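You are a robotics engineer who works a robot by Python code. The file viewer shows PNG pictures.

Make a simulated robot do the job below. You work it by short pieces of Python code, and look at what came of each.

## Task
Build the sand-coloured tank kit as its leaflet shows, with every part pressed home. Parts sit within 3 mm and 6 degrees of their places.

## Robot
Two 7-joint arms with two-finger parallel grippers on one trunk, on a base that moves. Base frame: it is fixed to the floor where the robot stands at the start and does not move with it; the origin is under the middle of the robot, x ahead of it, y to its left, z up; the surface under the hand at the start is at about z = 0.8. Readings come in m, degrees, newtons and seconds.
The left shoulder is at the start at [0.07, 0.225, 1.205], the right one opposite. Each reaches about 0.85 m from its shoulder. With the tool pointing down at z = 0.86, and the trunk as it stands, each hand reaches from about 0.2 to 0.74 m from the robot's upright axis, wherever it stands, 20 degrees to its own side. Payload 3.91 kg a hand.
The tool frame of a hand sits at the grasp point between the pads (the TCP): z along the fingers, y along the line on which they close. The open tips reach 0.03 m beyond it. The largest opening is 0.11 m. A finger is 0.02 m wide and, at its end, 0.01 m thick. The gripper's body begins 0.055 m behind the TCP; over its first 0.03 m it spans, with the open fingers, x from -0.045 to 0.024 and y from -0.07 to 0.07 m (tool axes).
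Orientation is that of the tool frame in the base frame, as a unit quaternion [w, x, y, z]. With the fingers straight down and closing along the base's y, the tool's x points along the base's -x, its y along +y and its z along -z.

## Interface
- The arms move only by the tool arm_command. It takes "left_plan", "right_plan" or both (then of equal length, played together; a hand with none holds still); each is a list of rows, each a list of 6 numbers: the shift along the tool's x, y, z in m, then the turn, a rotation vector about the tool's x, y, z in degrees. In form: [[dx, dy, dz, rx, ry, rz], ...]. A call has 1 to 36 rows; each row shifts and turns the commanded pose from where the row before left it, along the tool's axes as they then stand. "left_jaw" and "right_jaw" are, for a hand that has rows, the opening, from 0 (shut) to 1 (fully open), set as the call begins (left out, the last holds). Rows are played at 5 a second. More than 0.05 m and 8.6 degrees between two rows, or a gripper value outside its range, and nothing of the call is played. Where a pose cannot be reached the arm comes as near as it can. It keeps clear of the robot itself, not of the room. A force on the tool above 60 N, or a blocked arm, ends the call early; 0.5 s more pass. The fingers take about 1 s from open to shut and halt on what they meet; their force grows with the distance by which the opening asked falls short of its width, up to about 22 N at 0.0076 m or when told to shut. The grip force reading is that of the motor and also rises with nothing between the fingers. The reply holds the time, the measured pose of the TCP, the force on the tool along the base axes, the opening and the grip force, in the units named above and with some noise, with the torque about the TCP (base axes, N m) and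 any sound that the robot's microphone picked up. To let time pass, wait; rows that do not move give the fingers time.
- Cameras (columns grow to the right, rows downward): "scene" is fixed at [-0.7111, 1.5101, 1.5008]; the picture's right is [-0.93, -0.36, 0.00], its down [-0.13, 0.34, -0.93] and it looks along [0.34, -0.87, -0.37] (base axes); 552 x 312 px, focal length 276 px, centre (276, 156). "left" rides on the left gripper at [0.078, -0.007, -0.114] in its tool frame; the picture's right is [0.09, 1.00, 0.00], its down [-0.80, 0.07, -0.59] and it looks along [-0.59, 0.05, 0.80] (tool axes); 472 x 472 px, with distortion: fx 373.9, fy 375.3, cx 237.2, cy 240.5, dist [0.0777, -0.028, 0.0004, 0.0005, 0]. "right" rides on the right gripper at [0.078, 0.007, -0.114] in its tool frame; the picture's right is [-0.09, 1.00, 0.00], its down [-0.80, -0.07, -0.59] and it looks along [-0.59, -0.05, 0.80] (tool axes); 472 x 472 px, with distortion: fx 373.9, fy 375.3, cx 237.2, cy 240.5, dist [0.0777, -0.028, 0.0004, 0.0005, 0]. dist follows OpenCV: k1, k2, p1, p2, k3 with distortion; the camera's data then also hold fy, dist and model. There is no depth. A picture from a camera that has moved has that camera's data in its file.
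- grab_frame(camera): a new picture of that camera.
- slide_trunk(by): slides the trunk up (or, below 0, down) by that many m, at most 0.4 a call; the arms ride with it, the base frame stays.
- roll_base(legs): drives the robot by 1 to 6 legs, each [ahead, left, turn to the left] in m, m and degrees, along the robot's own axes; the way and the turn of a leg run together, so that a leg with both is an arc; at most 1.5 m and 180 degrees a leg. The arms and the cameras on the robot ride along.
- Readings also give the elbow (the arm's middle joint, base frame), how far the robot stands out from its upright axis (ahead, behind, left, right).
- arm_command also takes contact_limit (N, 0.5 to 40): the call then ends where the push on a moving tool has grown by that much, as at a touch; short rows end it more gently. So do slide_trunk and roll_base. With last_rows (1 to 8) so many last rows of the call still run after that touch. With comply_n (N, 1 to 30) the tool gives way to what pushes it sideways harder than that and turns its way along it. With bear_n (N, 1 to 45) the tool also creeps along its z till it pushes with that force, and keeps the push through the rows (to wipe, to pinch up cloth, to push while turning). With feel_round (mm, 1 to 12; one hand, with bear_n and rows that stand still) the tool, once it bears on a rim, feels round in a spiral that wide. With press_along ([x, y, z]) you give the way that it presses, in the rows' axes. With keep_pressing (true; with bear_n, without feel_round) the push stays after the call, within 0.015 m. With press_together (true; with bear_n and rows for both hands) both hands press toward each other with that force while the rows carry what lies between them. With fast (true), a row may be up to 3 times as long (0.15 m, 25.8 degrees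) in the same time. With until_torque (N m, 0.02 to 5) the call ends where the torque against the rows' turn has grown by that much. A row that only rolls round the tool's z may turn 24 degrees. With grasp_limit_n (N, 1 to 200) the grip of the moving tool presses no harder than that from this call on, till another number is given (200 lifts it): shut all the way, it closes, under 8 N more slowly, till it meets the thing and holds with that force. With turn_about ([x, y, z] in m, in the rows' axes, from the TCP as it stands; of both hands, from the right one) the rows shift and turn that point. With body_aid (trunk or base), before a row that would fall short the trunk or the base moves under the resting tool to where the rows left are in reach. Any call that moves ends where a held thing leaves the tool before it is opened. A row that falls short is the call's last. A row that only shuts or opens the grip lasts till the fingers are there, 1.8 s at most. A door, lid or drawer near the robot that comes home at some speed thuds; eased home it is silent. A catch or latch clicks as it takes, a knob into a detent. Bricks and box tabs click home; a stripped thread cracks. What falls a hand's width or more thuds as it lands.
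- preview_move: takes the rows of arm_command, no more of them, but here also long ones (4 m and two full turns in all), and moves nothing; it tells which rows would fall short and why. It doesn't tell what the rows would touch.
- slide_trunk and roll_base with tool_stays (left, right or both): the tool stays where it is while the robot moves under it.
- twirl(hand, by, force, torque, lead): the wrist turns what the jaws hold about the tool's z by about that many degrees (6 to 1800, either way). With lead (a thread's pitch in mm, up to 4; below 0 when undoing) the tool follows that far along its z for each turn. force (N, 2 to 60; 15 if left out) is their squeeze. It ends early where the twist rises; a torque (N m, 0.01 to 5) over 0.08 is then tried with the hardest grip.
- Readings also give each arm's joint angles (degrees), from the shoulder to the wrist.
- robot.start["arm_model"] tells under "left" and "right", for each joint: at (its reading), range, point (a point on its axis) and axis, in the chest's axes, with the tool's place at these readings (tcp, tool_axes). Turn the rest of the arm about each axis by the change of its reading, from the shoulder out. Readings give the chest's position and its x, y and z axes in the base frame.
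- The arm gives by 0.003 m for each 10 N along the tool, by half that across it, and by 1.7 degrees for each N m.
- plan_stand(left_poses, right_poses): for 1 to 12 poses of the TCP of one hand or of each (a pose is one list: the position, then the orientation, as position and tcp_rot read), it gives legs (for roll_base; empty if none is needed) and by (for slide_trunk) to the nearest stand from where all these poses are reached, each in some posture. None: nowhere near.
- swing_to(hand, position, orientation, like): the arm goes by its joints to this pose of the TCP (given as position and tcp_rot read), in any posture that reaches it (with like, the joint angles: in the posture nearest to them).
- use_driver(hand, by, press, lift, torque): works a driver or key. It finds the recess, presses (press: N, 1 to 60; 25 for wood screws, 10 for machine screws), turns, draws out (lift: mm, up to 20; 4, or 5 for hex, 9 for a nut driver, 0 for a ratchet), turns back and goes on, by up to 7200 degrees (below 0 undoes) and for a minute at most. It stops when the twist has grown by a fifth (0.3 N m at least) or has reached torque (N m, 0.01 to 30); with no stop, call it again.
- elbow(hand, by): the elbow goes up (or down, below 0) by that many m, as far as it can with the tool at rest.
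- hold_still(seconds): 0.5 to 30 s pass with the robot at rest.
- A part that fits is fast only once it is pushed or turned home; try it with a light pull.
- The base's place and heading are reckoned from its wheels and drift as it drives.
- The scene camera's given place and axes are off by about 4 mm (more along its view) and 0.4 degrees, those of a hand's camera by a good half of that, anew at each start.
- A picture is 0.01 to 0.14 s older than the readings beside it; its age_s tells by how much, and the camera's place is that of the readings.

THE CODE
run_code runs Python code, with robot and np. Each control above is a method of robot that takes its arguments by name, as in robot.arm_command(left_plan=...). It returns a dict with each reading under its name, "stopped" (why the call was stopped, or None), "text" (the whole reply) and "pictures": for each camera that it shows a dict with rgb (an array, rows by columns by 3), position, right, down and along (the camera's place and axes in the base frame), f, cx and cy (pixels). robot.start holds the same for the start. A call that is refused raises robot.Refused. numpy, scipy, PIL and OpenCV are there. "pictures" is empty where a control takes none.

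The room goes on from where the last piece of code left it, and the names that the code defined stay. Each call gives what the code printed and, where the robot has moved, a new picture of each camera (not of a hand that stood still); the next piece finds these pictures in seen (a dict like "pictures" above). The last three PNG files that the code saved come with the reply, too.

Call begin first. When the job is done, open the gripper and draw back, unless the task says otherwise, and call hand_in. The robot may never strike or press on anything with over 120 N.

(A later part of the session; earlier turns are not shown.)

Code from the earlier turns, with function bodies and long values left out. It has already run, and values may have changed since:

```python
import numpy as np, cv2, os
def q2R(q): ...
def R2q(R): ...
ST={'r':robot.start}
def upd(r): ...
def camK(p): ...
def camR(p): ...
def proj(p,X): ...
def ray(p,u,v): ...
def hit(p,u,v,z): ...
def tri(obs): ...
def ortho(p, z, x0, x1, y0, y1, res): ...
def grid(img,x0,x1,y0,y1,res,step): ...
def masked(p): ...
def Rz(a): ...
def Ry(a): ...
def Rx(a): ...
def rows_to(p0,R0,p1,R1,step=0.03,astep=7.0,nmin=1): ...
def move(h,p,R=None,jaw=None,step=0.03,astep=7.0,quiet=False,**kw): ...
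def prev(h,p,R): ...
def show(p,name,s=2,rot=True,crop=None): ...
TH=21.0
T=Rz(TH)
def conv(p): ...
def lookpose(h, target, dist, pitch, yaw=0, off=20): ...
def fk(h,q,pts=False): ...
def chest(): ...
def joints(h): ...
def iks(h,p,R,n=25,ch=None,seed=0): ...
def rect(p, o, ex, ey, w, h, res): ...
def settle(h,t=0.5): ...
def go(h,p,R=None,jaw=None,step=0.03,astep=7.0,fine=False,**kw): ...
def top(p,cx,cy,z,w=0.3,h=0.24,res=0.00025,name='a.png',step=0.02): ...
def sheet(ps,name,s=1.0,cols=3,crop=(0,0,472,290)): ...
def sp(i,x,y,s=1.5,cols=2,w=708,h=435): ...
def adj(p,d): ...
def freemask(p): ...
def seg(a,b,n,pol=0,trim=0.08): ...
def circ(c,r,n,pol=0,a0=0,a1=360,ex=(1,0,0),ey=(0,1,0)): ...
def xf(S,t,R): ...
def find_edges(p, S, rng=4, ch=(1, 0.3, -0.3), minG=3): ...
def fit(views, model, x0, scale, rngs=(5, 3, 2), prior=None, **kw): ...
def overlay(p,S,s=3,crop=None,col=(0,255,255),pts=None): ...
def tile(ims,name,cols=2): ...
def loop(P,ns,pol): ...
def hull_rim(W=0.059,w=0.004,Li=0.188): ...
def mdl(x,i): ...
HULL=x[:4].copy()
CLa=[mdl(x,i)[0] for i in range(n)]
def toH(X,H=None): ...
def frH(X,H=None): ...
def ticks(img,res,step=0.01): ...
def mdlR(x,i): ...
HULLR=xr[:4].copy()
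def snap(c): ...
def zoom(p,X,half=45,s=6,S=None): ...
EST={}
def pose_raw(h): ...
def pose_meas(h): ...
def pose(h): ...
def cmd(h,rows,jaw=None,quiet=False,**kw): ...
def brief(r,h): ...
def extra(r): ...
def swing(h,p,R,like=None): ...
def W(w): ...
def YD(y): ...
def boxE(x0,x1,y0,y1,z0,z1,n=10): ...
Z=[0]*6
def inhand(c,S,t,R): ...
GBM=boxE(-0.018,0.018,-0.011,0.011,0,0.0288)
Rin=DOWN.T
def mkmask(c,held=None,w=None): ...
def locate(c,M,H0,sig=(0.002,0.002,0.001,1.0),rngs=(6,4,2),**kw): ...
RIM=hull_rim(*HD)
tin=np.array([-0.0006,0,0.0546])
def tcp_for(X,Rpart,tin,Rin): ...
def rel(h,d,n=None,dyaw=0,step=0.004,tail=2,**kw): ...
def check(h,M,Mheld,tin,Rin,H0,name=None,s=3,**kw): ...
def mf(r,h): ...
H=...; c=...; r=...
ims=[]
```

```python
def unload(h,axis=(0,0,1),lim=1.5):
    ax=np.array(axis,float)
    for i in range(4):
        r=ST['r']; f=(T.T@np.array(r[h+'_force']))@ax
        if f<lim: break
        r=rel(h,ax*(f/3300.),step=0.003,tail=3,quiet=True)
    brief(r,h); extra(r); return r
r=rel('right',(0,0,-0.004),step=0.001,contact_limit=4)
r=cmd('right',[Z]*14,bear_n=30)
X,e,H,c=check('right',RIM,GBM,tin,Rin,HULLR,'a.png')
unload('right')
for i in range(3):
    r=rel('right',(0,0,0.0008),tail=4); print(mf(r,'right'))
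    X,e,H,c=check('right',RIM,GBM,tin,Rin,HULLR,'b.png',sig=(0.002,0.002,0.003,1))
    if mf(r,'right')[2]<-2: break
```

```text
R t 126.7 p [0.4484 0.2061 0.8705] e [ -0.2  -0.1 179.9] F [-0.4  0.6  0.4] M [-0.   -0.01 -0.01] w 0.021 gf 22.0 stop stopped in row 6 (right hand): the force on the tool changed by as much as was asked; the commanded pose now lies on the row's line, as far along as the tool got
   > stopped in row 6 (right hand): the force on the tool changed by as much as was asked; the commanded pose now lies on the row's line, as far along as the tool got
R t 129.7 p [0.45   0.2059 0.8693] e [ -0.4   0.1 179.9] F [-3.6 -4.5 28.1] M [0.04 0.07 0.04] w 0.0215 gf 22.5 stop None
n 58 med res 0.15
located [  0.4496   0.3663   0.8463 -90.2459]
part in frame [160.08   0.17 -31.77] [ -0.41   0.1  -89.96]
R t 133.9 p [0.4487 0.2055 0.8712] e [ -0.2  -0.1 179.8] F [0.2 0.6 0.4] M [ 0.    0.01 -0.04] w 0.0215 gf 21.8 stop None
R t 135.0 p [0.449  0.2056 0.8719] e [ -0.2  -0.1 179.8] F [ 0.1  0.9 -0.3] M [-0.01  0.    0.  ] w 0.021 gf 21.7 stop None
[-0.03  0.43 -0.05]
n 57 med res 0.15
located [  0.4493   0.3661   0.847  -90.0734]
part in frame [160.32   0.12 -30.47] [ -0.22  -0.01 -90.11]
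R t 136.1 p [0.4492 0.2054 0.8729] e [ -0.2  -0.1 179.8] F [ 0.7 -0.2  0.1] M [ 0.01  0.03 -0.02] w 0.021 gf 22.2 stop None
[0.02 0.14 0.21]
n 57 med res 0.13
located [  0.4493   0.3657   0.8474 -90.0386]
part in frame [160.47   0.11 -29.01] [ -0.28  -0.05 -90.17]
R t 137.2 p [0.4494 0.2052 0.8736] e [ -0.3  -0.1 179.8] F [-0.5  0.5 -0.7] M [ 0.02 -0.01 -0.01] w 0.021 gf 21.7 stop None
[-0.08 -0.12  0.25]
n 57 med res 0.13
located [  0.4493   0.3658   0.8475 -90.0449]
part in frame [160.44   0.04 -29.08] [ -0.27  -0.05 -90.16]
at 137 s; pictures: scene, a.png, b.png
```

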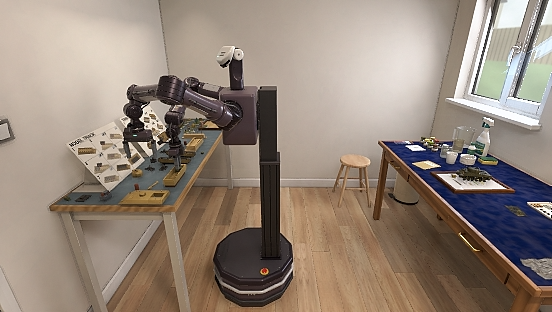

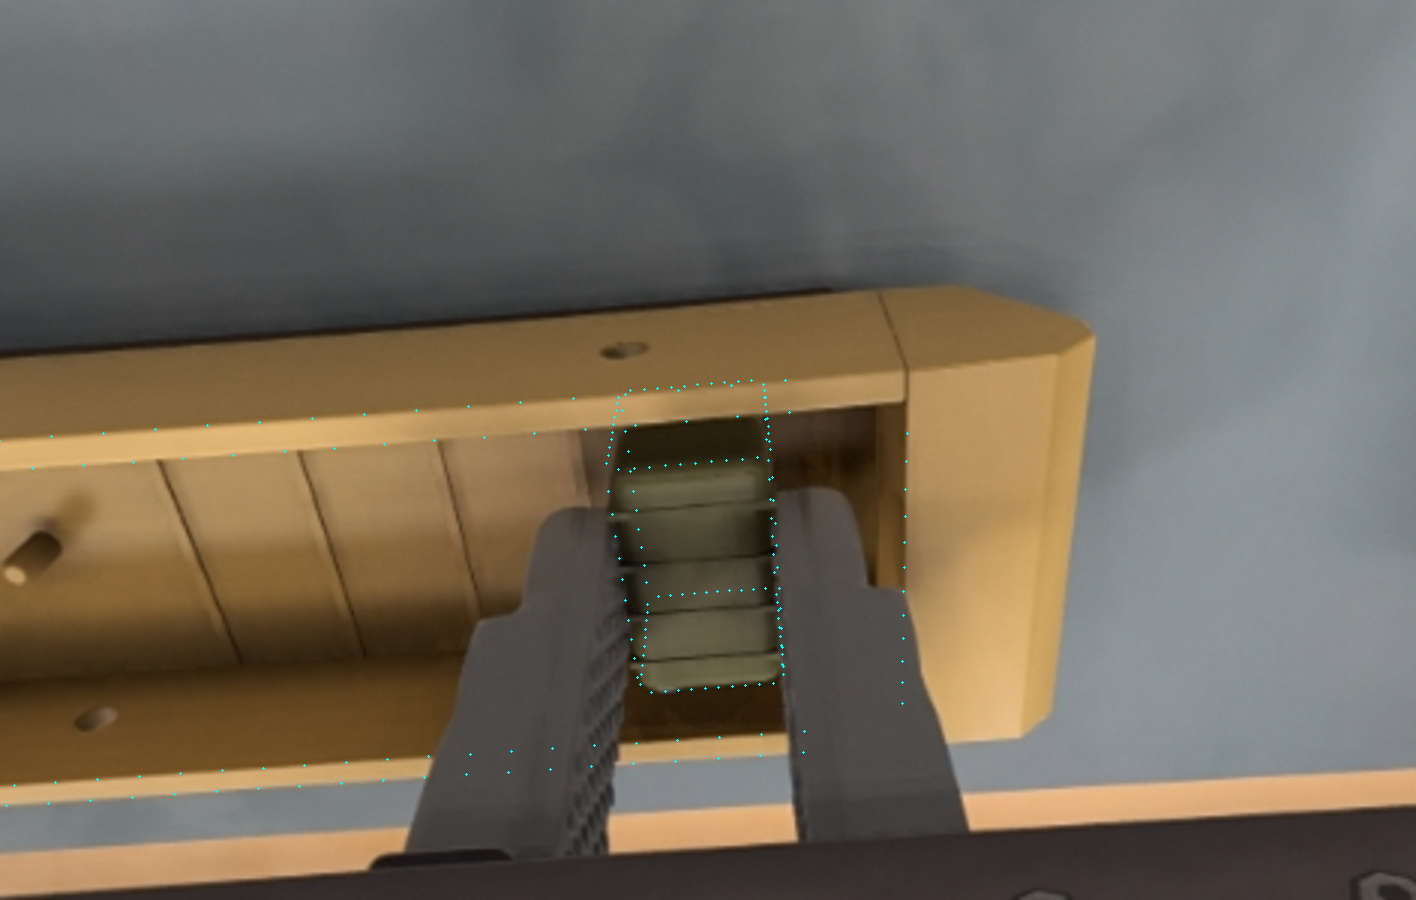

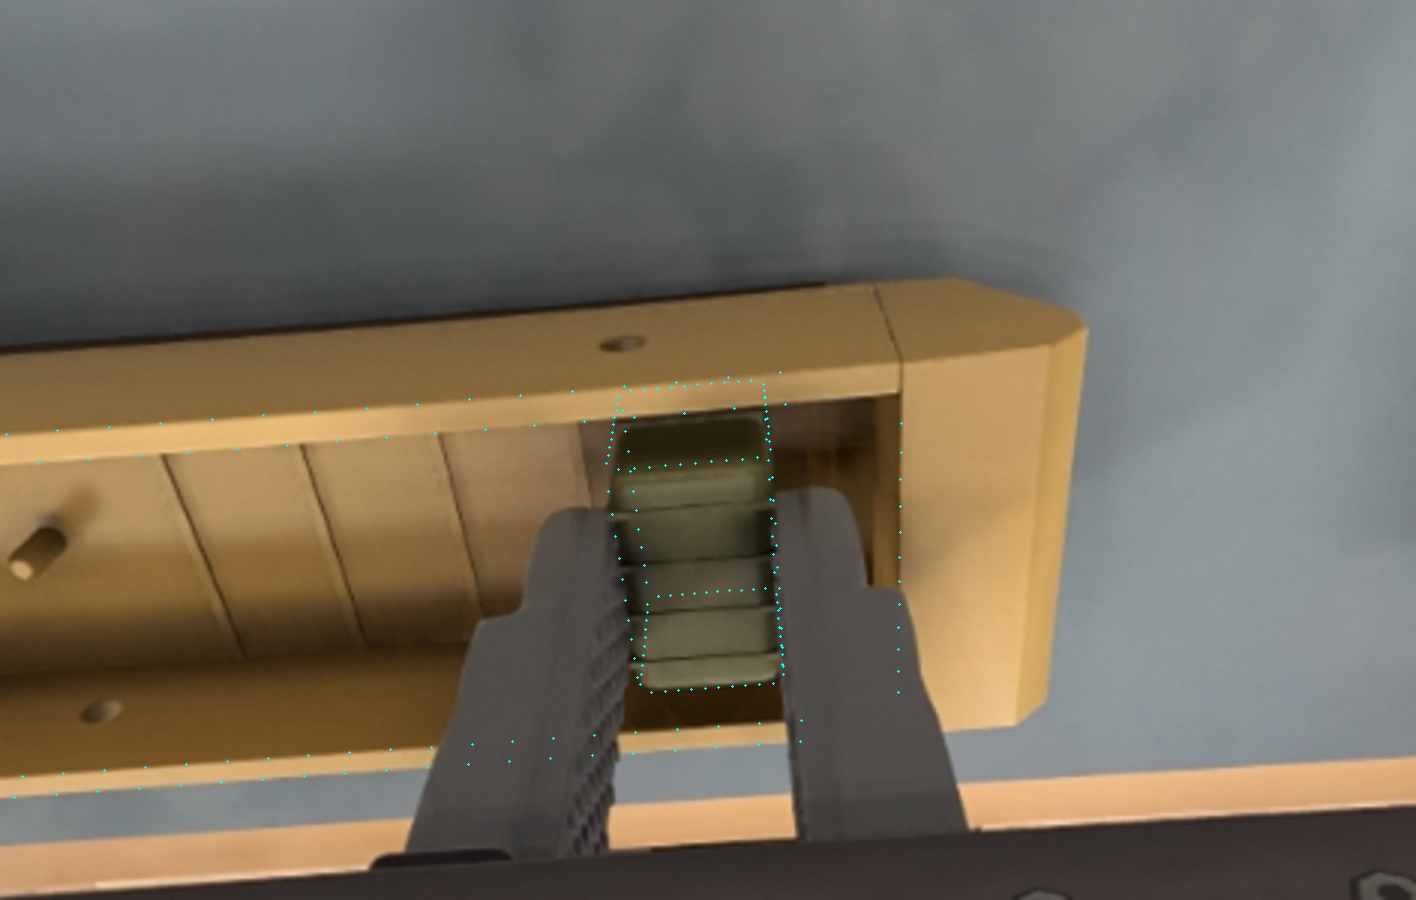

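```python
r=rel('right',(0,0,-0.004),step=0.001,contact_limit=3)
r=cmd('right',[Z]*3,jaw=W(0.027))
r=rel('right',(0,0,0.012))
r=cmd('right',[Z]*4,jaw=0)
c=snap('right'); mkmask(c); H=locate(c,RIM,H)
im0=overlay(c,np.vstack([xf(RIM,H[:3],Rz(H[3])),xf(GBM,frH((0.1602,0,-0.0303),H),Rz(H[3]+90))]),3)
r=rel('right',(0,0,-0.012),step=0.001,contact_limit=3)
r=cmd('right',[Z]*14,bear_n=25)
unload('right')
r=rel('right',(0,0,0.008))
c=snap('right'); mkmask(c); H=locate(c,RIM,H)
im1=overlay(c,np.vstack([xf(RIM,H[:3],Rz(H[3])),xf(GBM,frH((0.1602,0,-0.0303),H),Rz(H[3]+90))]),3)
im0.save('a.png'); im1.save('b.png')
```

```text
R t 138.8 p [0.448  0.2059 0.8699] e [ -0.3  -0.  179.8] F [0.1 0.2 1.5] M [0.01 0.02 0.  ] w 0.021 gf 22.4 stop stopped in row 6 (right hand): the force on the tool changed by as much as was asked; the commanded pose now lies on the row's line, as far along as the tool got
   > stopped in row 6 (right hand): the force on the tool changed by as much as was asked; the commanded pose now lies on the row's line, as far along as the tool got
R t 140.0 p [0.4481 0.2059 0.87  ] e [ -0.3  -0.1 179.8] F [ 0.2 -0.1 -0.3] M [-0.01  0.01 -0.03] w 0.0271 gf 0.1 stop None
R t 141.3 p [0.4482 0.2055 0.8825] e [ -0.2  -0.1 179.8] F [ 0.5  0.5 -0.1] M [-0.    0.02  0.  ] w 0.0271 gf 0.1 stop None
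R t 142.9 p [0.4484 0.2056 0.8828] e [ -0.2  -0.1 179.8] F [ 0.3 -0.6  0.3] M [0.   0.04 0.03] w 0.0 gf 17.3 stop None
n 74 med res 0.15
located [  0.4484   0.3672   0.8483 -90.3582]
R t 145.1 p [0.448  0.2066 0.8774] e [ -0.1  -0.1 179.8] F [ 0.4  0.1 -0.5] M [-0.01  0.   -0.04] w 0.0 gf 16.9 stop stopped in row 8 (right hand): the force on the tool changed by as much as was asked; the commanded pose now lies on the row's line, as far along as the tool got
   > stopped in row 8 (right hand): the force on the tool changed by as much as was asked; the commanded pose now lies on the row's line, as far along as the tool got
R t 148.0 p [0.4483 0.2068 0.877 ] e [ -0.2  -0.1 179.9] F [-3.  -1.7 24. ] M [-0.09  0.1   0.01] w 0.0 gf 17.2 stop None
R t 151.1 p [0.4488 0.2056 0.8779] e [ -0.1  -0.1 179.8] F [-0.2  0.2  0.2] M [ 0.    0.   -0.01] w 0.0 gf 17.6 stop None
R t 152.2 p [0.4486 0.2054 0.886 ] e [ -0.1  -0.1 179.8] F [ 0.5 -0.8  1.8] M [-0.02  0.03 -0.01] w 0.0 gf 17.3 stop None
n 74 med res 0.16
located [  0.448    0.3655   0.8476 -90.3359]
at 152 s; pictures: scene, right, a.png, b.png
```

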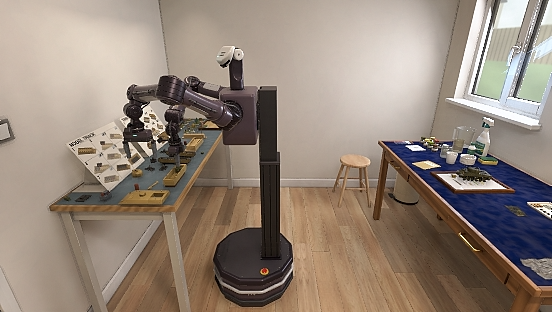

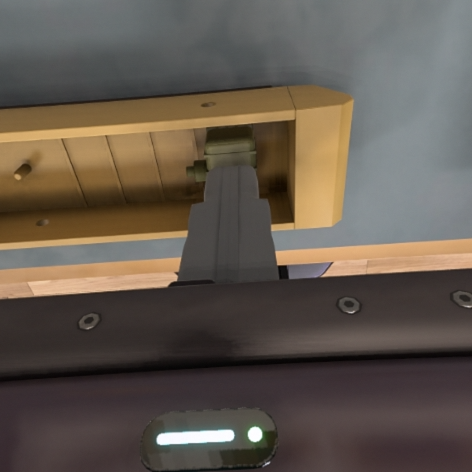

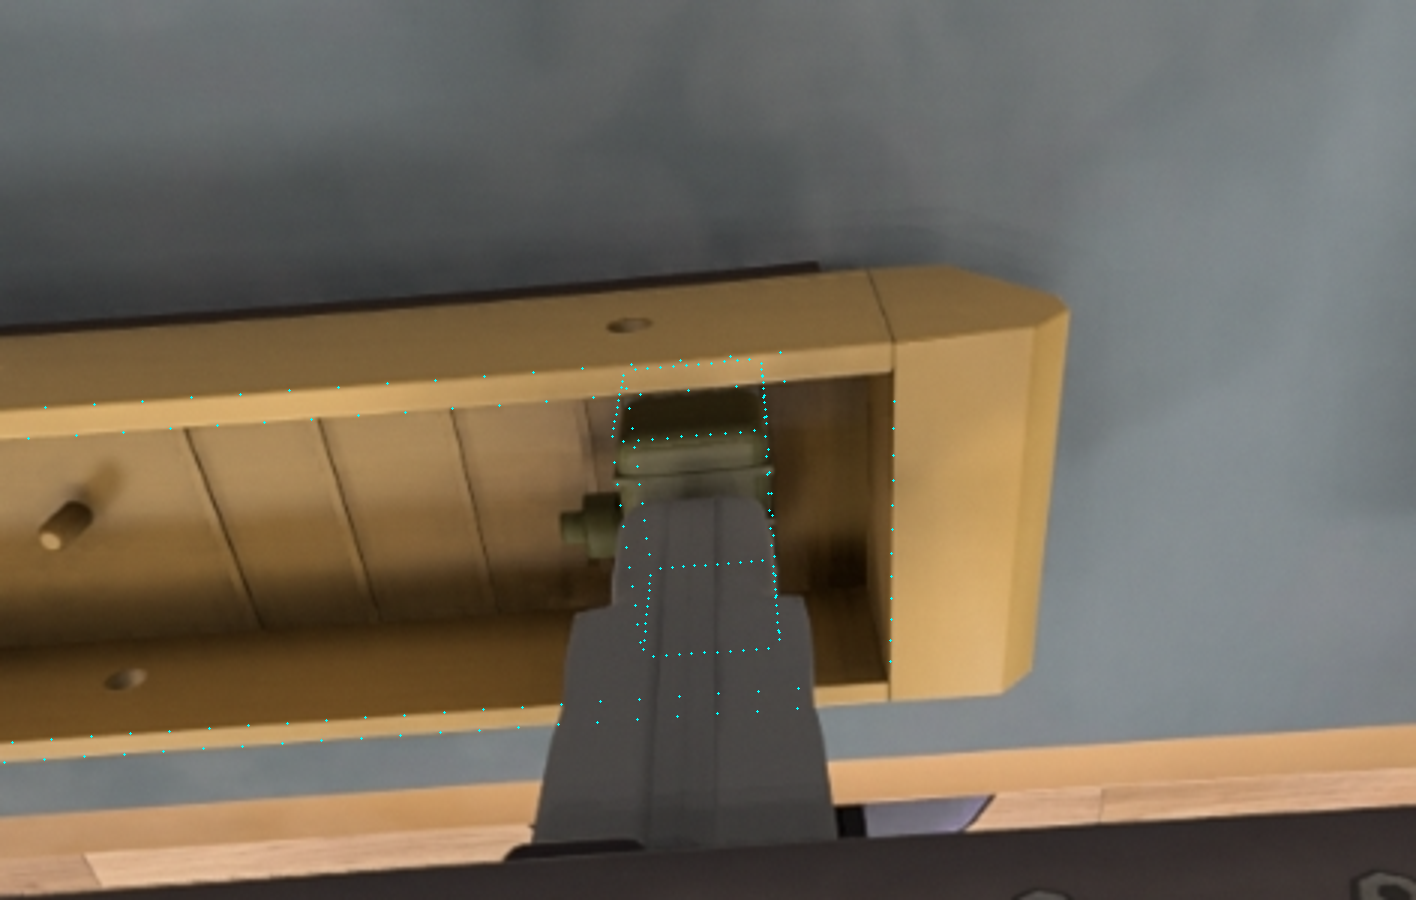

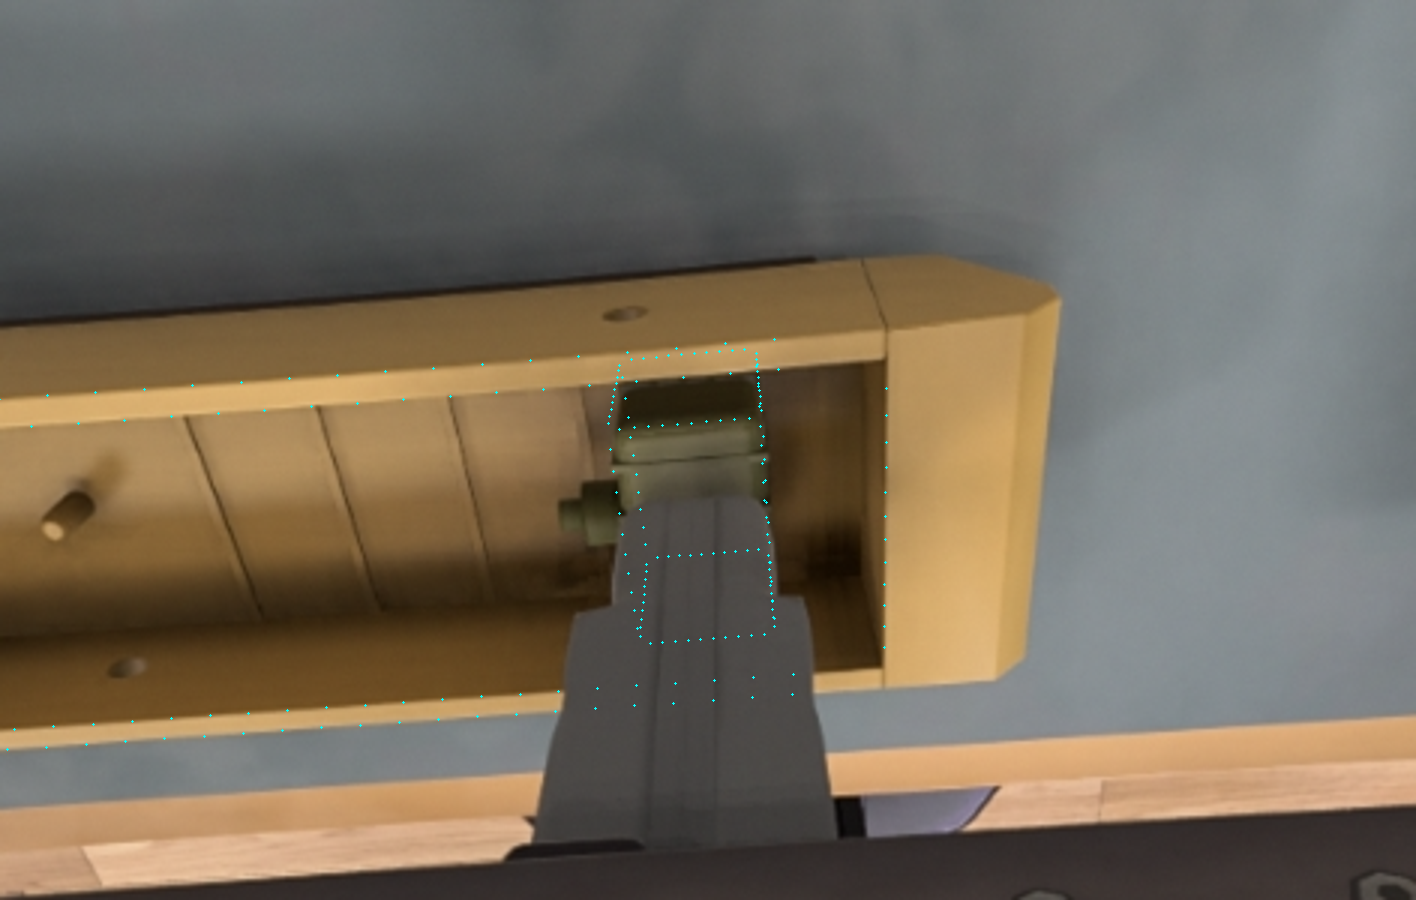

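```python
rel('right',(0,0,0.03),step=0.015)
V=[]
for yaw,pitch,dist in ((180,-12,0.21),(90,15,0.22),(90,-18,0.22),(10,5,0.22)):
    p,R=lookpose('right',(0.449,0.215,0.84),dist,pitch,yaw,off=20); print(p)
    r=go('right',p,R,jaw=1)
    c=snap('right'); mkmask(c); c['H']=locate(c,RIM,HULLR); V.append(c)
tile([zoom(c,frH((0.16,0,-0.005),c['H']),58,6) for c in V],'a.png')
```

```text
R t 153.3 p [0.4498 0.2053 0.9144] e [ -0.2  -0.2 179.8] F [-0.1 -0.1  0.7] M [-0.01  0.04  0.01] w 0.0 gf 17.3 stop None
[0.42563277 0.222      0.92023036]
R t 154.6 p [0.4254 0.2219 0.9203] e [  0.   12.1 179.9] F [-1.1 -0.3  0.2] M [ 0.02 -0.02  0.01] w 0.1097 gf 0.0 stop None
n 98 med res 0.07
located [  0.4492   0.3665   0.8468 -90.3071]
[0.456      0.19366077 0.93028579]
R t 157.9 p [0.4554 0.1934 0.9305] e [ -0.2 -15.1  90.2] F [-0.2  0.1  0.9] M [ 0.01 -0.03 -0.02] w 0.1097 gf 0.1 stop None
n 116 med res 0.06
located [  0.448    0.3659   0.8475 -90.1773]
[0.456      0.24627658 0.92734221]
R t 159.7 p [0.4562 0.247  0.9275] e [-0. 18. 90.] F [0.2 0.3 0.6] M [-0.03  0.01  0.  ] w 0.1097 gf 0.1 stop None
n 86 med res 0.07
located [  0.4495   0.3661   0.8473 -90.3447]
[0.44495954 0.20717957 0.93261967]
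R t 162.8 p [0.4451 0.207  0.9336] e [-0.1 -4.8 10. ] F [-0.   0.5 -0.5] M [0.03 0.01 0.  ] w 0.1097 gf 0.0 stop None
n 88 med res 0.07
located [  0.4491   0.3671   0.8479 -90.2541]
at 163 s; pictures: scene, right, a.png
```

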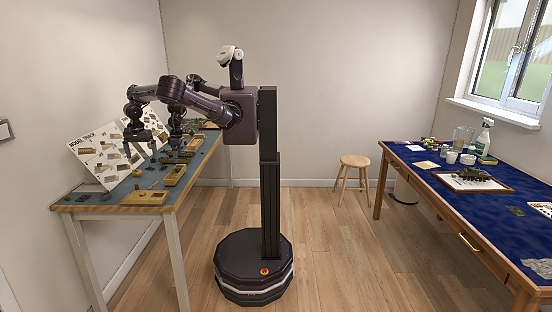

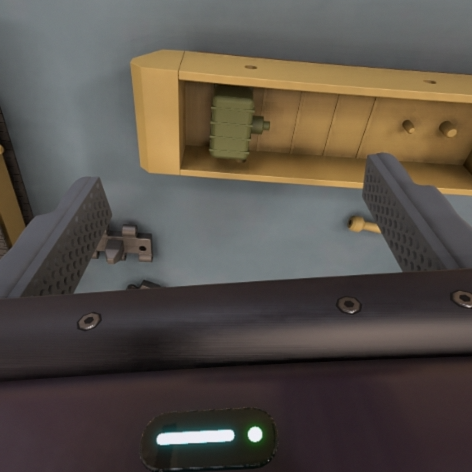

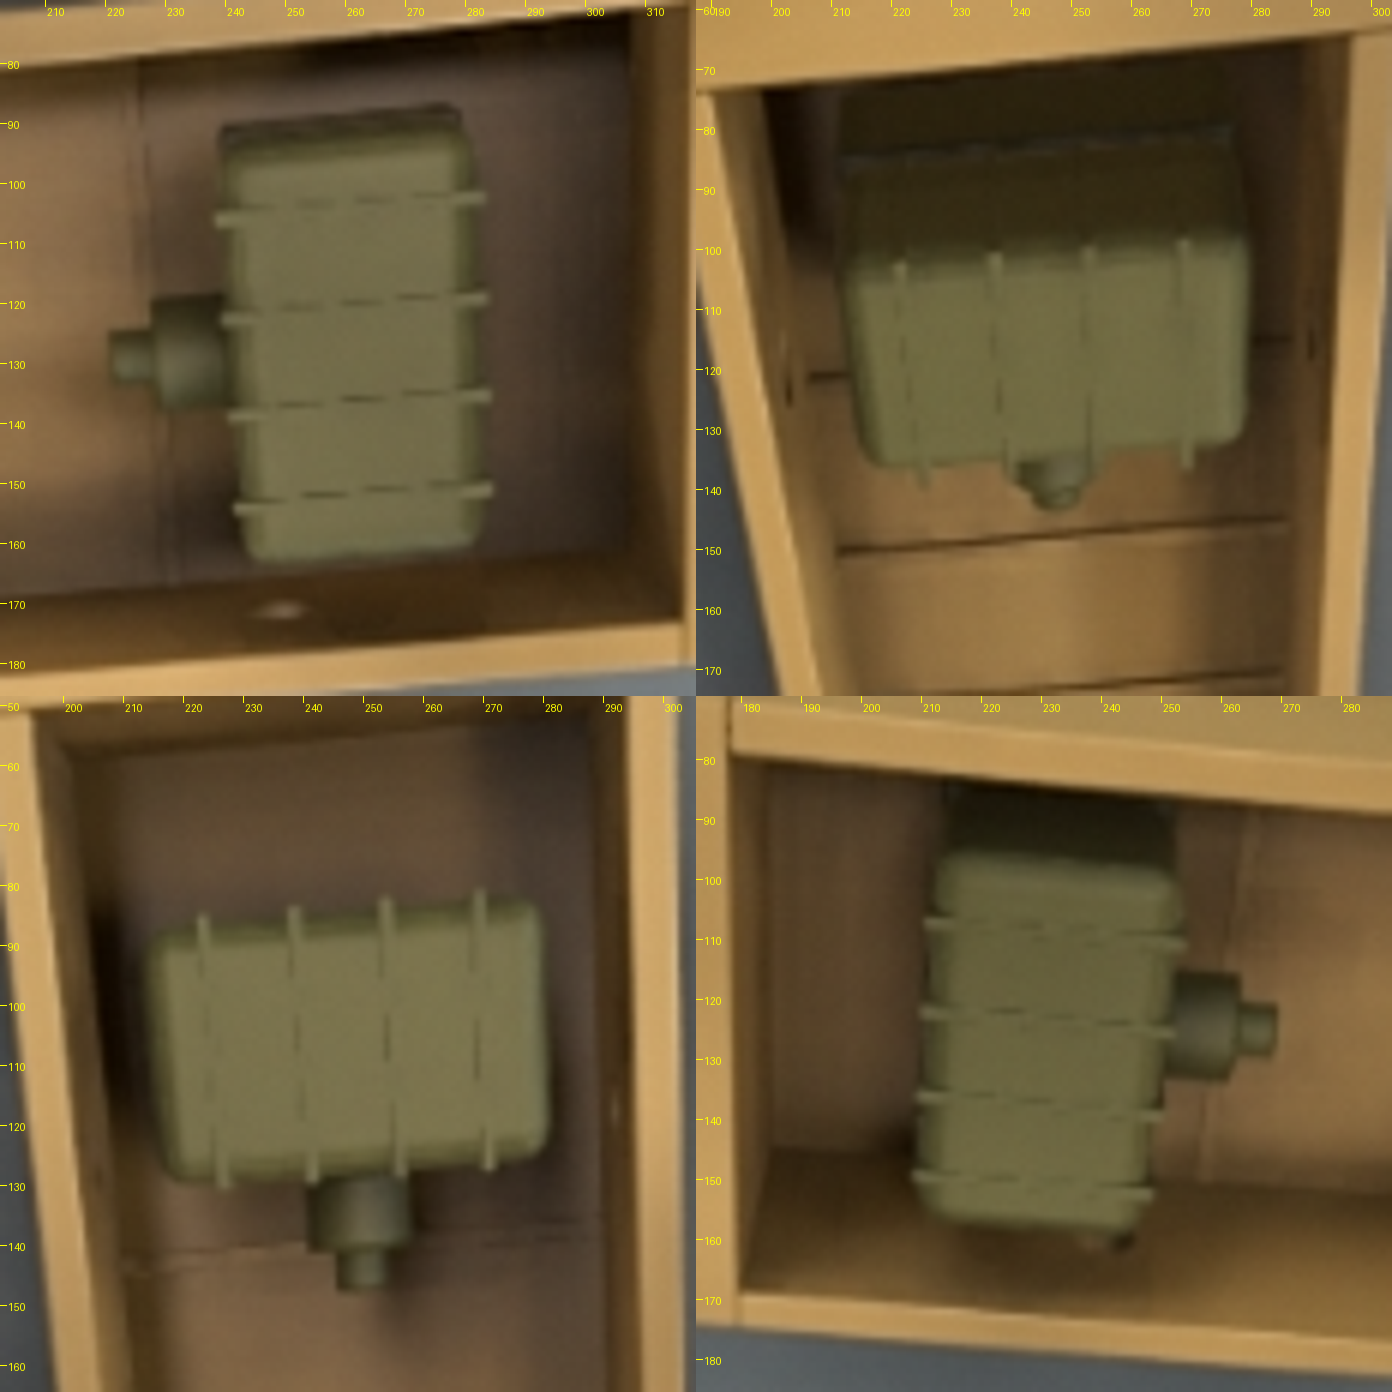

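```python
def inframe(c,H):
    q=dict(c); R=Rz(H[3]).T; q['position']=R@(c['position']-H[:3])
    for k in ('right','down','along'): q[k]=R@c[k]
    return q
v0,v1,v2,v3=[inframe(c,c['H']) for c in V]
for nm,o in (('far rear',[(v0,238.3,106),(v1,225.4,139.7),(v2,226.8,130.3),(v3,248.7,152.6)]),
 ('near rear',[(v0,241.3,154.3),(v1,269.5,136.5),(v2,271,127.3),(v3,254.3,110.8)]),
 ('far front',[(v0,283.3,102.3),(v1,221.5,102.3),(v2,223.2,85),(v3,208.3,149.7)]),
 ('near front',[(v0,284.7,151),(v1,268.7,98.5),(v2,269.3,80.7),(v3,210.3,107.2)])):
    X,e=tri(o); print(nm,np.round(X*1000,1),e)
```

```text
far rear [149.1  12.2  -1.7] [array([ 0.2, -0.1]), array([ 0.3, -0.1]), array([-0.1,  0.4]), array([-0.1,  0.1])]
near rear [148.8 -12.1  -1.8] [array([0.3, 0.1]), array([-0.3,  0. ]), array([0.2, 0.3]), array([-0. , -0.1])]
far front [171.9  12.   -1.3] [array([ 0.4, -0.1]), array([-0.1,  0.1]), array([-0. , -0.2]), array([ 0.4, -0.1])]
near front [171.8 -12.1  -1.2] [array([0.1, 0. ]), array([ 0.2, -0.1]), array([-0.1, -0. ]), array([0.2, 0.1])]
at 163 s; pictures: none, as the robot has not moved
```

```python
Hm=np.mean([c['H'] for c in V],0); print(Hm); HULLR=Hm
Rp=Rz(HULLR[3]+270); tin=np.array([0,0,0.0548])
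p,R=tcp_for(frH((0.1604,0,-0.0303),HULLR),Rp,tin,Rin)
go('right',p+[0,0,0.03],R,jaw=W(0.028))
go('right',p+[0,0,0.008],R)
X,e,H,c=check('right',RIM,GBM,tin,Rin,HULLR)
rel('right',Rz(H[3])@(np.array([0.1604,0,-0.0303])-X),step=0.002,contact_limit=3)
X,e,H,c=check('right',RIM,GBM,tin,Rin,HULLR)
r=cmd('right',[Z]*5,jaw=0); print(mf(r,'right'))
X,e,H,c0=check('right',RIM,GBM,tin,Rin,HULLR)
for i in range(4):
    r=rel('right',(0,0,0.0008),tail=4); print(mf(r,'right'))
    X,e,H,c=check('right',RIM,GBM,tin,Rin,HULLR,sig=(0.002,0.002,0.003,1))
    if mf(r,'right')[2]<-2: break
tile([zoom(k,k['tp']+k['tR']@[0,0,0.04],80,4) for k in (c0,c)],'a.png')
```

```text
[  0.44894532   0.36642473   0.84738599 -90.27079052]
R t 168.2 p [0.4475 0.205  0.901 ] e [ -0.3   0.  179.8] F [ 0.9 -0.   0. ] M [ 0.    0.01 -0.04] w 0.0287 gf 0.1 stop None
R t 169.1 p [0.448  0.2059 0.8798] e [  0.1  -0.  179.8] F [-0.  -0.1 -0.6] M [ 0.01 -0.06  0.03] w 0.0287 gf 0.2 stop None
n 61 med res 0.15
located [  0.4501   0.3667   0.8468 -90.3403]
part in frame [160.37  -0.81 -22.47] [  0.16  -0.01 -89.94]
R t 170.4 p [0.4488 0.2062 0.8719] e [  0.2  -0.1 179.8] F [-0.   0.2 -0.6] M [ 0.04  0.02 -0.01] w 0.0287 gf 0.0 stop None
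n 57 med res 0.15
located [  0.4489   0.3665   0.8471 -90.2986]
part in frame [159.99   0.46 -30.46] [  0.23  -0.05 -89.94]
R t 172.2 p [0.4488 0.2064 0.8721] e [  0.3  -0.1 179.8] F [0.1 0.2 0.4] M [ 0.01  0.03 -0.01] w 0.0209 gf 21.7 stop None
[ 0.02 -0.14  0.24]
n 58 med res 0.13
located [  0.449    0.3666   0.8472 -90.3143]
part in frame [160.3    0.43 -30.02] [  0.29  -0.1  -89.93]
R t 173.3 p [0.4487 0.2062 0.8727] e [  0.3  -0.1 179.8] F [-0.6 -0.5  0.4] M [-0.    0.02 -0.03] w 0.0209 gf 22.0 stop None
[-0.01 -0.05 -0.04]
n 58 med res 0.19
located [  0.4487   0.3664   0.8468 -90.2266]
part in frame [160.41   0.44 -29.62] [  0.26  -0.13 -89.94]
R t 174.4 p [0.4489 0.2064 0.8735] e [  0.3  -0.1 179.8] F [-0.7 -0.7  0.6] M [-0.02  0.01  0.01] w 0.0209 gf 21.6 stop None
[ 0.16 -0.09 -0.22]
n 58 med res 0.15
located [  0.4487   0.367    0.8477 -90.1175]
part in frame [160.52   0.57 -28.8 ] [  0.26  -0.05 -90.15]
R t 175.5 p [0.4493 0.2066 0.8745] e [  0.3  -0.1 179.8] F [-0.   0.2  0.2] M [0.02 0.   0.01] w 0.0209 gf 21.9 stop None
[ 0.06 -0.11  0.16]
n 59 med res 0.16
located [  0.45     0.3675   0.8477 -90.0793]
part in frame [160.72   0.6  -27.38] [  0.27  -0.12 -90.16]
R t 176.6 p [0.4495 0.2068 0.8752] e [  0.3  -0.1 179.8] F [ 0.3 -0.3  0.3] M [0.   0.   0.01] w 0.0209 gf 21.7 stop None
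[-0.14  0.16 -0.07]
n 59 med res 0.15
located [  0.4499   0.3675   0.8477 -90.0728]
part in frame [160.65   0.5  -27.45] [  0.27  -0.12 -90.15]
at 177 s; pictures: scene, right, a.png
```

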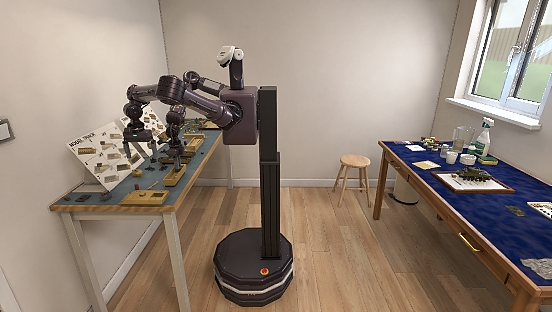

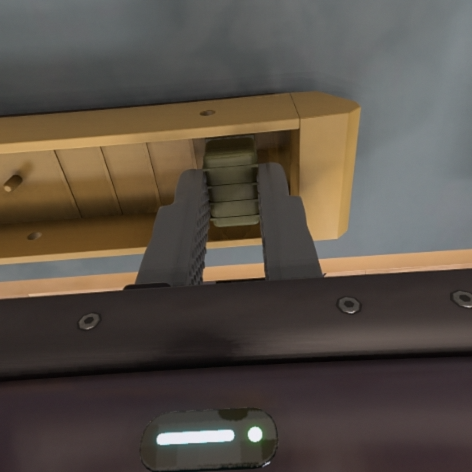

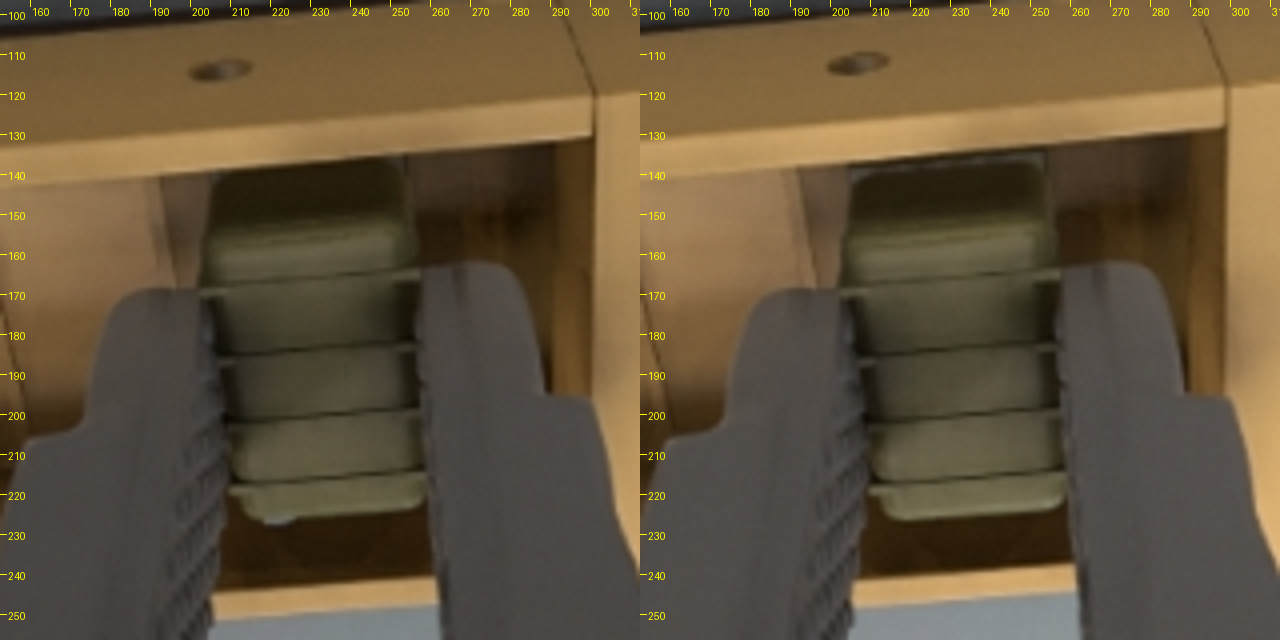

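```python
def R6(x): return Rz(x[3])@Ry(x[4])@Rx(x[5])
def locate6(c,M,H0,sig=(0.003,0.003,0.003,2,3,3),rngs=(6,4,2),**kw):
    H0=np.r_[H0,0,0][:6]; sig=np.array(sig)
    x=fit(1,lambda x,i:(c,xf(M,x[:3],R6(x))),H0,[0.001,0.001,0.001,0.3,0.3,0.3],rngs,prior=lambda x:(x-H0)/sig*0.2,**kw)
    print('located6',np.round(x,4)); return x
for k in (c0,c):
    x6=locate6(k,RIM,HULLR); print(np.round(R6(x6).T@(k['tp']+k['tR']@tin-x6[:3])*1000,2))
L=[c0,c]
for i in range(2):
    r=rel('right',(0,0,0.0015),tail=6); print(mf(r,'right'))
    k=snap('right'); mkmask(k,inhand(k,GBM,tin,Rin)); x6=locate6(k,RIM,x6); print(np.round(R6(x6).T@(k['tp']+k['tR']@tin-x6[:3])*1000,2)); L.append(k)
sheet(L,'a.png',1.5,2)
```

```text
n 64 med res 0.15
located6 [  0.4474   0.366    0.8441 -90.3038  -0.0246  -2.2849]
[159.76   3.   -26.91]
n 64 med res 0.13
located6 [  0.4482   0.3669   0.8441 -90.0715  -0.0116  -2.726 ]
[160.06   3.36 -23.81]
R t 178.1 p [0.4495 0.2066 0.8765] e [  0.3  -0.1 179.8] F [ 0.3 -0.4  0.3] M [-0.02 -0.02  0.03] w 0.0209 gf 21.7 stop None
[ 0.01  0.02 -0.21]
n 64 med res 0.13
located6 [  0.4473   0.3664   0.8432 -90.0596  -0.0861  -3.4018]
[160.01   3.97 -21.55]
R t 179.6 p [0.4494 0.2065 0.8778] e [  0.3  -0.1 179.8] F [-0.6  0.1 -0.9] M [-0.01  0.    0.  ] w 0.0209 gf 21.8 stop None
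[0.03 0.29 0.23]
n 66 med res 0.11
located6 [  0.4464   0.3659   0.8422 -90.0584   0.0539  -3.6536]
[159.92   4.19 -19.43]
at 180 s; pictures: scene, right, a.png
```

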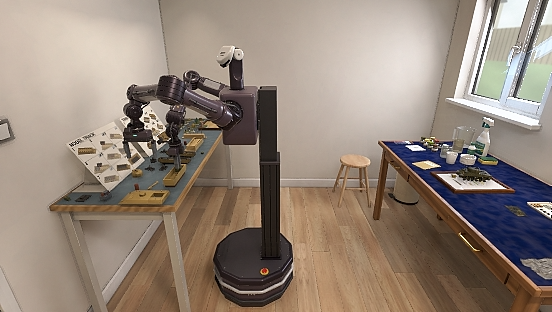

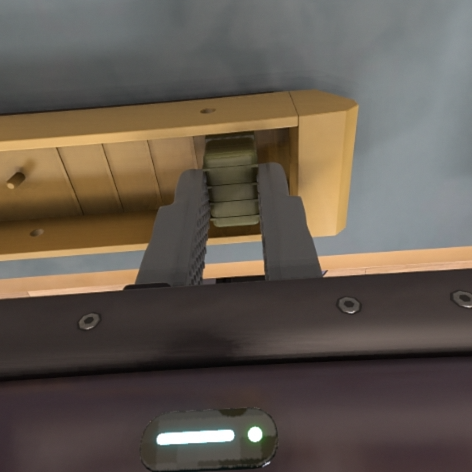

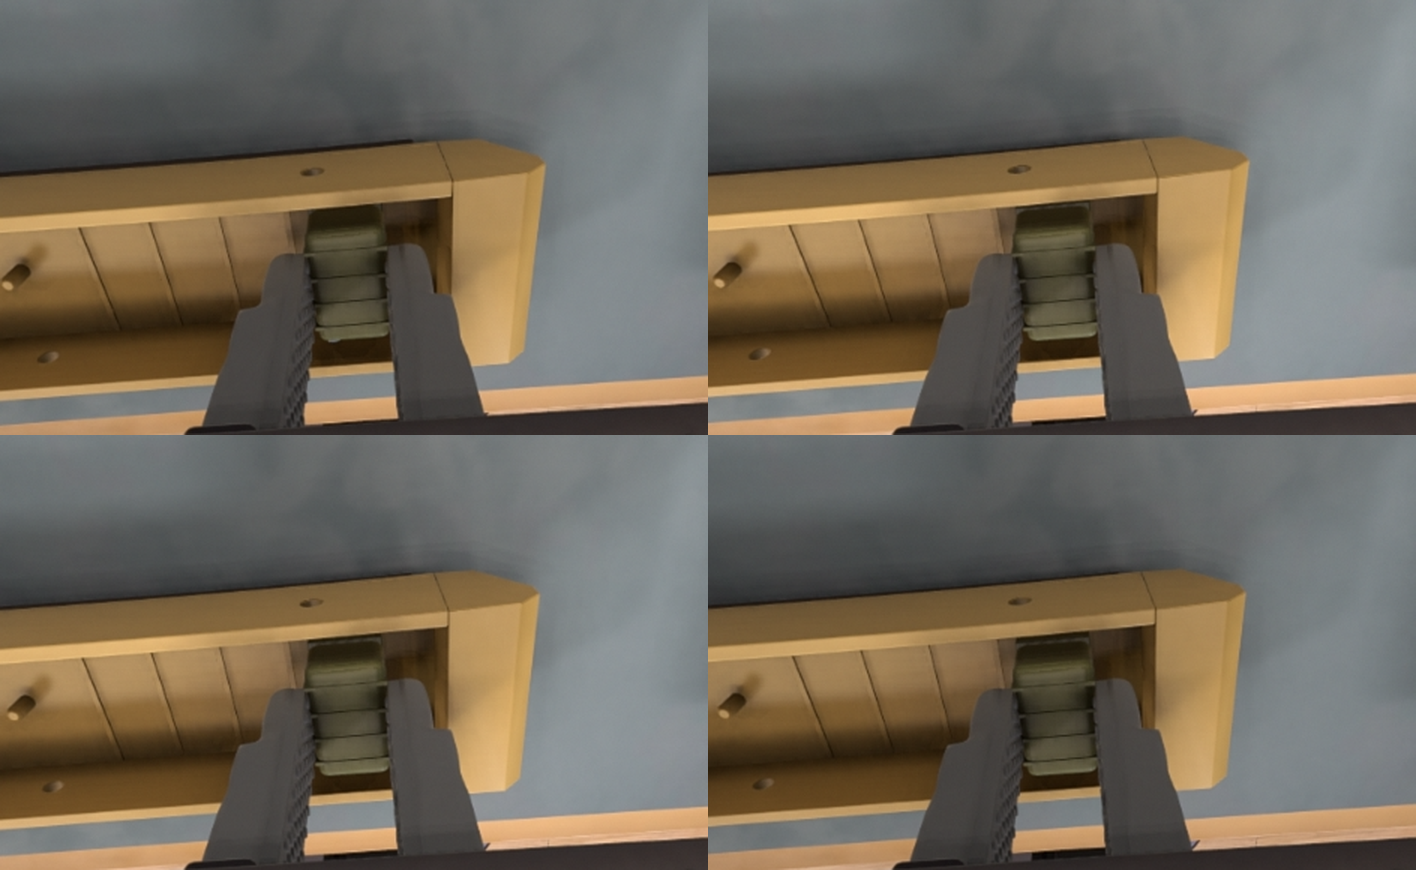

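```python
r=rel('right',(0,0,-0.009),step=0.001,contact_limit=4)
r=cmd('right',[Z]*8,bear_n=12)
unload('right')
r=cmd('right',[Z]*3,jaw=W(0.027))
rel('right',(0,0,0.04),step=0.01)
go('right',(0.45,0.02,1.0),YD(120),jaw=1)
EN=[]
for yaw,pitch,dist in ((-90,-10,0.26),(0,15,0.25),(0,-10,0.25)):
    p,R=lookpose('left',(0.71,0.49,0.82),dist,pitch,yaw,off=20); print(p)
    prev('left',p,R)
```

```text
R t 181.6 p [0.4489 0.2081 0.8719] e [  0.3  -0.1 179.8] F [-0.2  0.2  0. ] M [ 0.01 -0.03 -0.05] w 0.0209 gf 21.8 stop stopped in row 8 (right hand): the force on the tool changed by as much as was asked; the commanded pose now lies on the row's line, as far along as the tool got
   > stopped in row 8 (right hand): the force on the tool changed by as much as was asked; the commanded pose now lies on the row's line, as far along as the tool got
R t 183.4 p [0.4491 0.2082 0.8718] e [  0.3  -0.1 179.8] F [-1.1 -0.9 11. ] M [0.03 0.04 0.03] w 0.0209 gf 22.4 stop None
R t 185.4 p [0.4491 0.2082 0.8728] e [  0.3  -0.1 179.8] F [-0.2  0.3 -0.8] M [-0.01 -0.02 -0.01] w 0.0209 gf 22.1 stop None
R t 186.8 p [0.4491 0.2081 0.8729] e [  0.4  -0.1 179.8] F [-0.6  0.3 -0.1] M [-0.02  0.02  0.01] w 0.0275 gf 0.0 stop None
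R t 188.3 p [0.4491 0.2078 0.9127] e [  0.3  -0.1 179.8] F [-0.3 -0.3  0.3] M [ 0.01 -0.01  0.01] w 0.0275 gf 0.1 stop None
R t 190.8 p [0.4495 0.0178 0.9998] e [ -0.3  -0.2 119.9] F [ 0.  -1.3 -0.4] M [ 0.02  0.   -0.04] w 0.1098 gf 0.0 stop None
[0.717      0.47812941 0.95023737]
left hand would fall short: row 5 (row 5: joint 3 at its end (1 is at the shoulder); short by 0.021 m and 1.0 degrees; another posture of the arm reaches the last pose; with body_aid the robot looks for a place from which the rows are in reach)
[0.67145348 0.497      0.93486035]
every row is in reach
[0.72360707 0.497      0.9403893 ]
left hand would fall short: row 9, 10, 11 (row 9: joint 3, 5 at its end (1 is at the shoulder); short by 0.023 m and 8.0 degrees; no clear posture reaches the last pose from here; it does with the base 0.1 m ahead and 0.0 to the left; it does with the tool turned by [27.0, -12.0, -4.0] degrees about the base axes; with body_aid the robot looks for a place from which the rows are in reach)
at 191 s; pictures: scene, right
```

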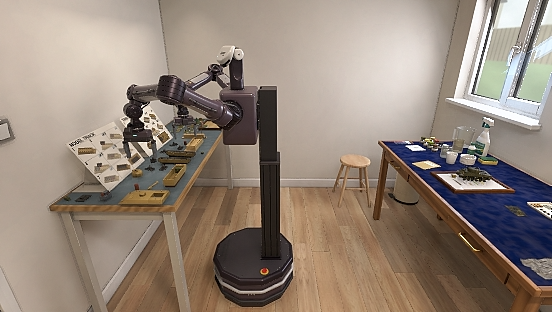

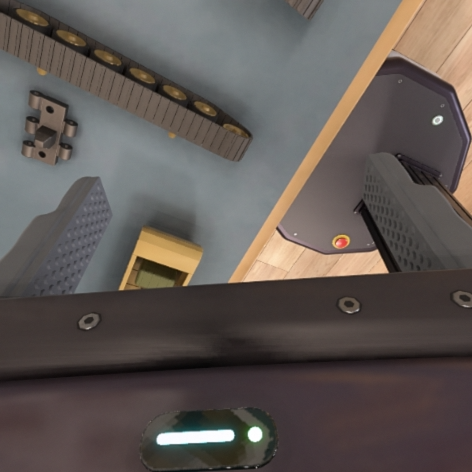

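```python
def roll(legs,**kw):
    r=upd(robot.roll_base(legs=legs,**kw)); EST.clear(); b=r['robot x, y, heading']; print('base',np.round(T.T@np.array([b[0],b[1],0]),3),b[2]-TH,r['stopped']); extra(r); return r
def trunk(by,**kw):
    r=upd(robot.slide_trunk(by=by,**kw)); EST.clear(); print(r['chest position'],r['stopped']); extra(r); return r
roll([[0.08,0.02,0]])
EN=[]
for yaw,pitch,dist in ((-90,-10,0.26),(-40,5,0.25),(0,15,0.25)):
    p,R=lookpose('left',(0.71,0.49,0.82),dist,pitch,yaw,off=20); print(p)
    go('left',p,R); EN.append(snap('left')); print(joints('left'))
tile([zoom(c,(0.715,0.49,0.82),58,6) for c in EN]+[overlay(EN[2],None,1.47)],'a.png')
```

```text
base [0.105 0.236 0.   ] 0.3999999999999986 None
[0.717      0.47812941 0.95023737]
L t 194.6 p [0.718  0.4758 0.9509] e [  0.3  10.  -90.3] F [ 0.7 -0.2  0.7] M [ 0.01 -0.03  0.02] w 0.11 gf 0.0 stop None
[ 112.4   16.2 -136.7   65.6  -69.    28.4   44.9]
[0.70069874 0.50694253 0.9398089 ]
L t 197.5 p [0.7001 0.507  0.9399] e [  0.1  -4.9 -39.8] F [-0.5 -0.4 -1. ] M [-0.02  0.02  0.01] w 0.11 gf 0.0 stop None
[ 108.1   36.7 -122.1   75.3  -67.8   19.1   89. ]
[0.67145348 0.497      0.93486035]
L t 199.2 p [0.6714 0.4975 0.935 ] e [ -0.1 -15.    0.1] F [ 0.1  0.7 -0.3] M [0.   0.   0.02] w 0.11 gf 0.1 stop None
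[ 105.6   48.1 -114.3   94.6  -65.9   -1.5  135.9]
at 199 s; pictures: scene, right, left, a.png
```

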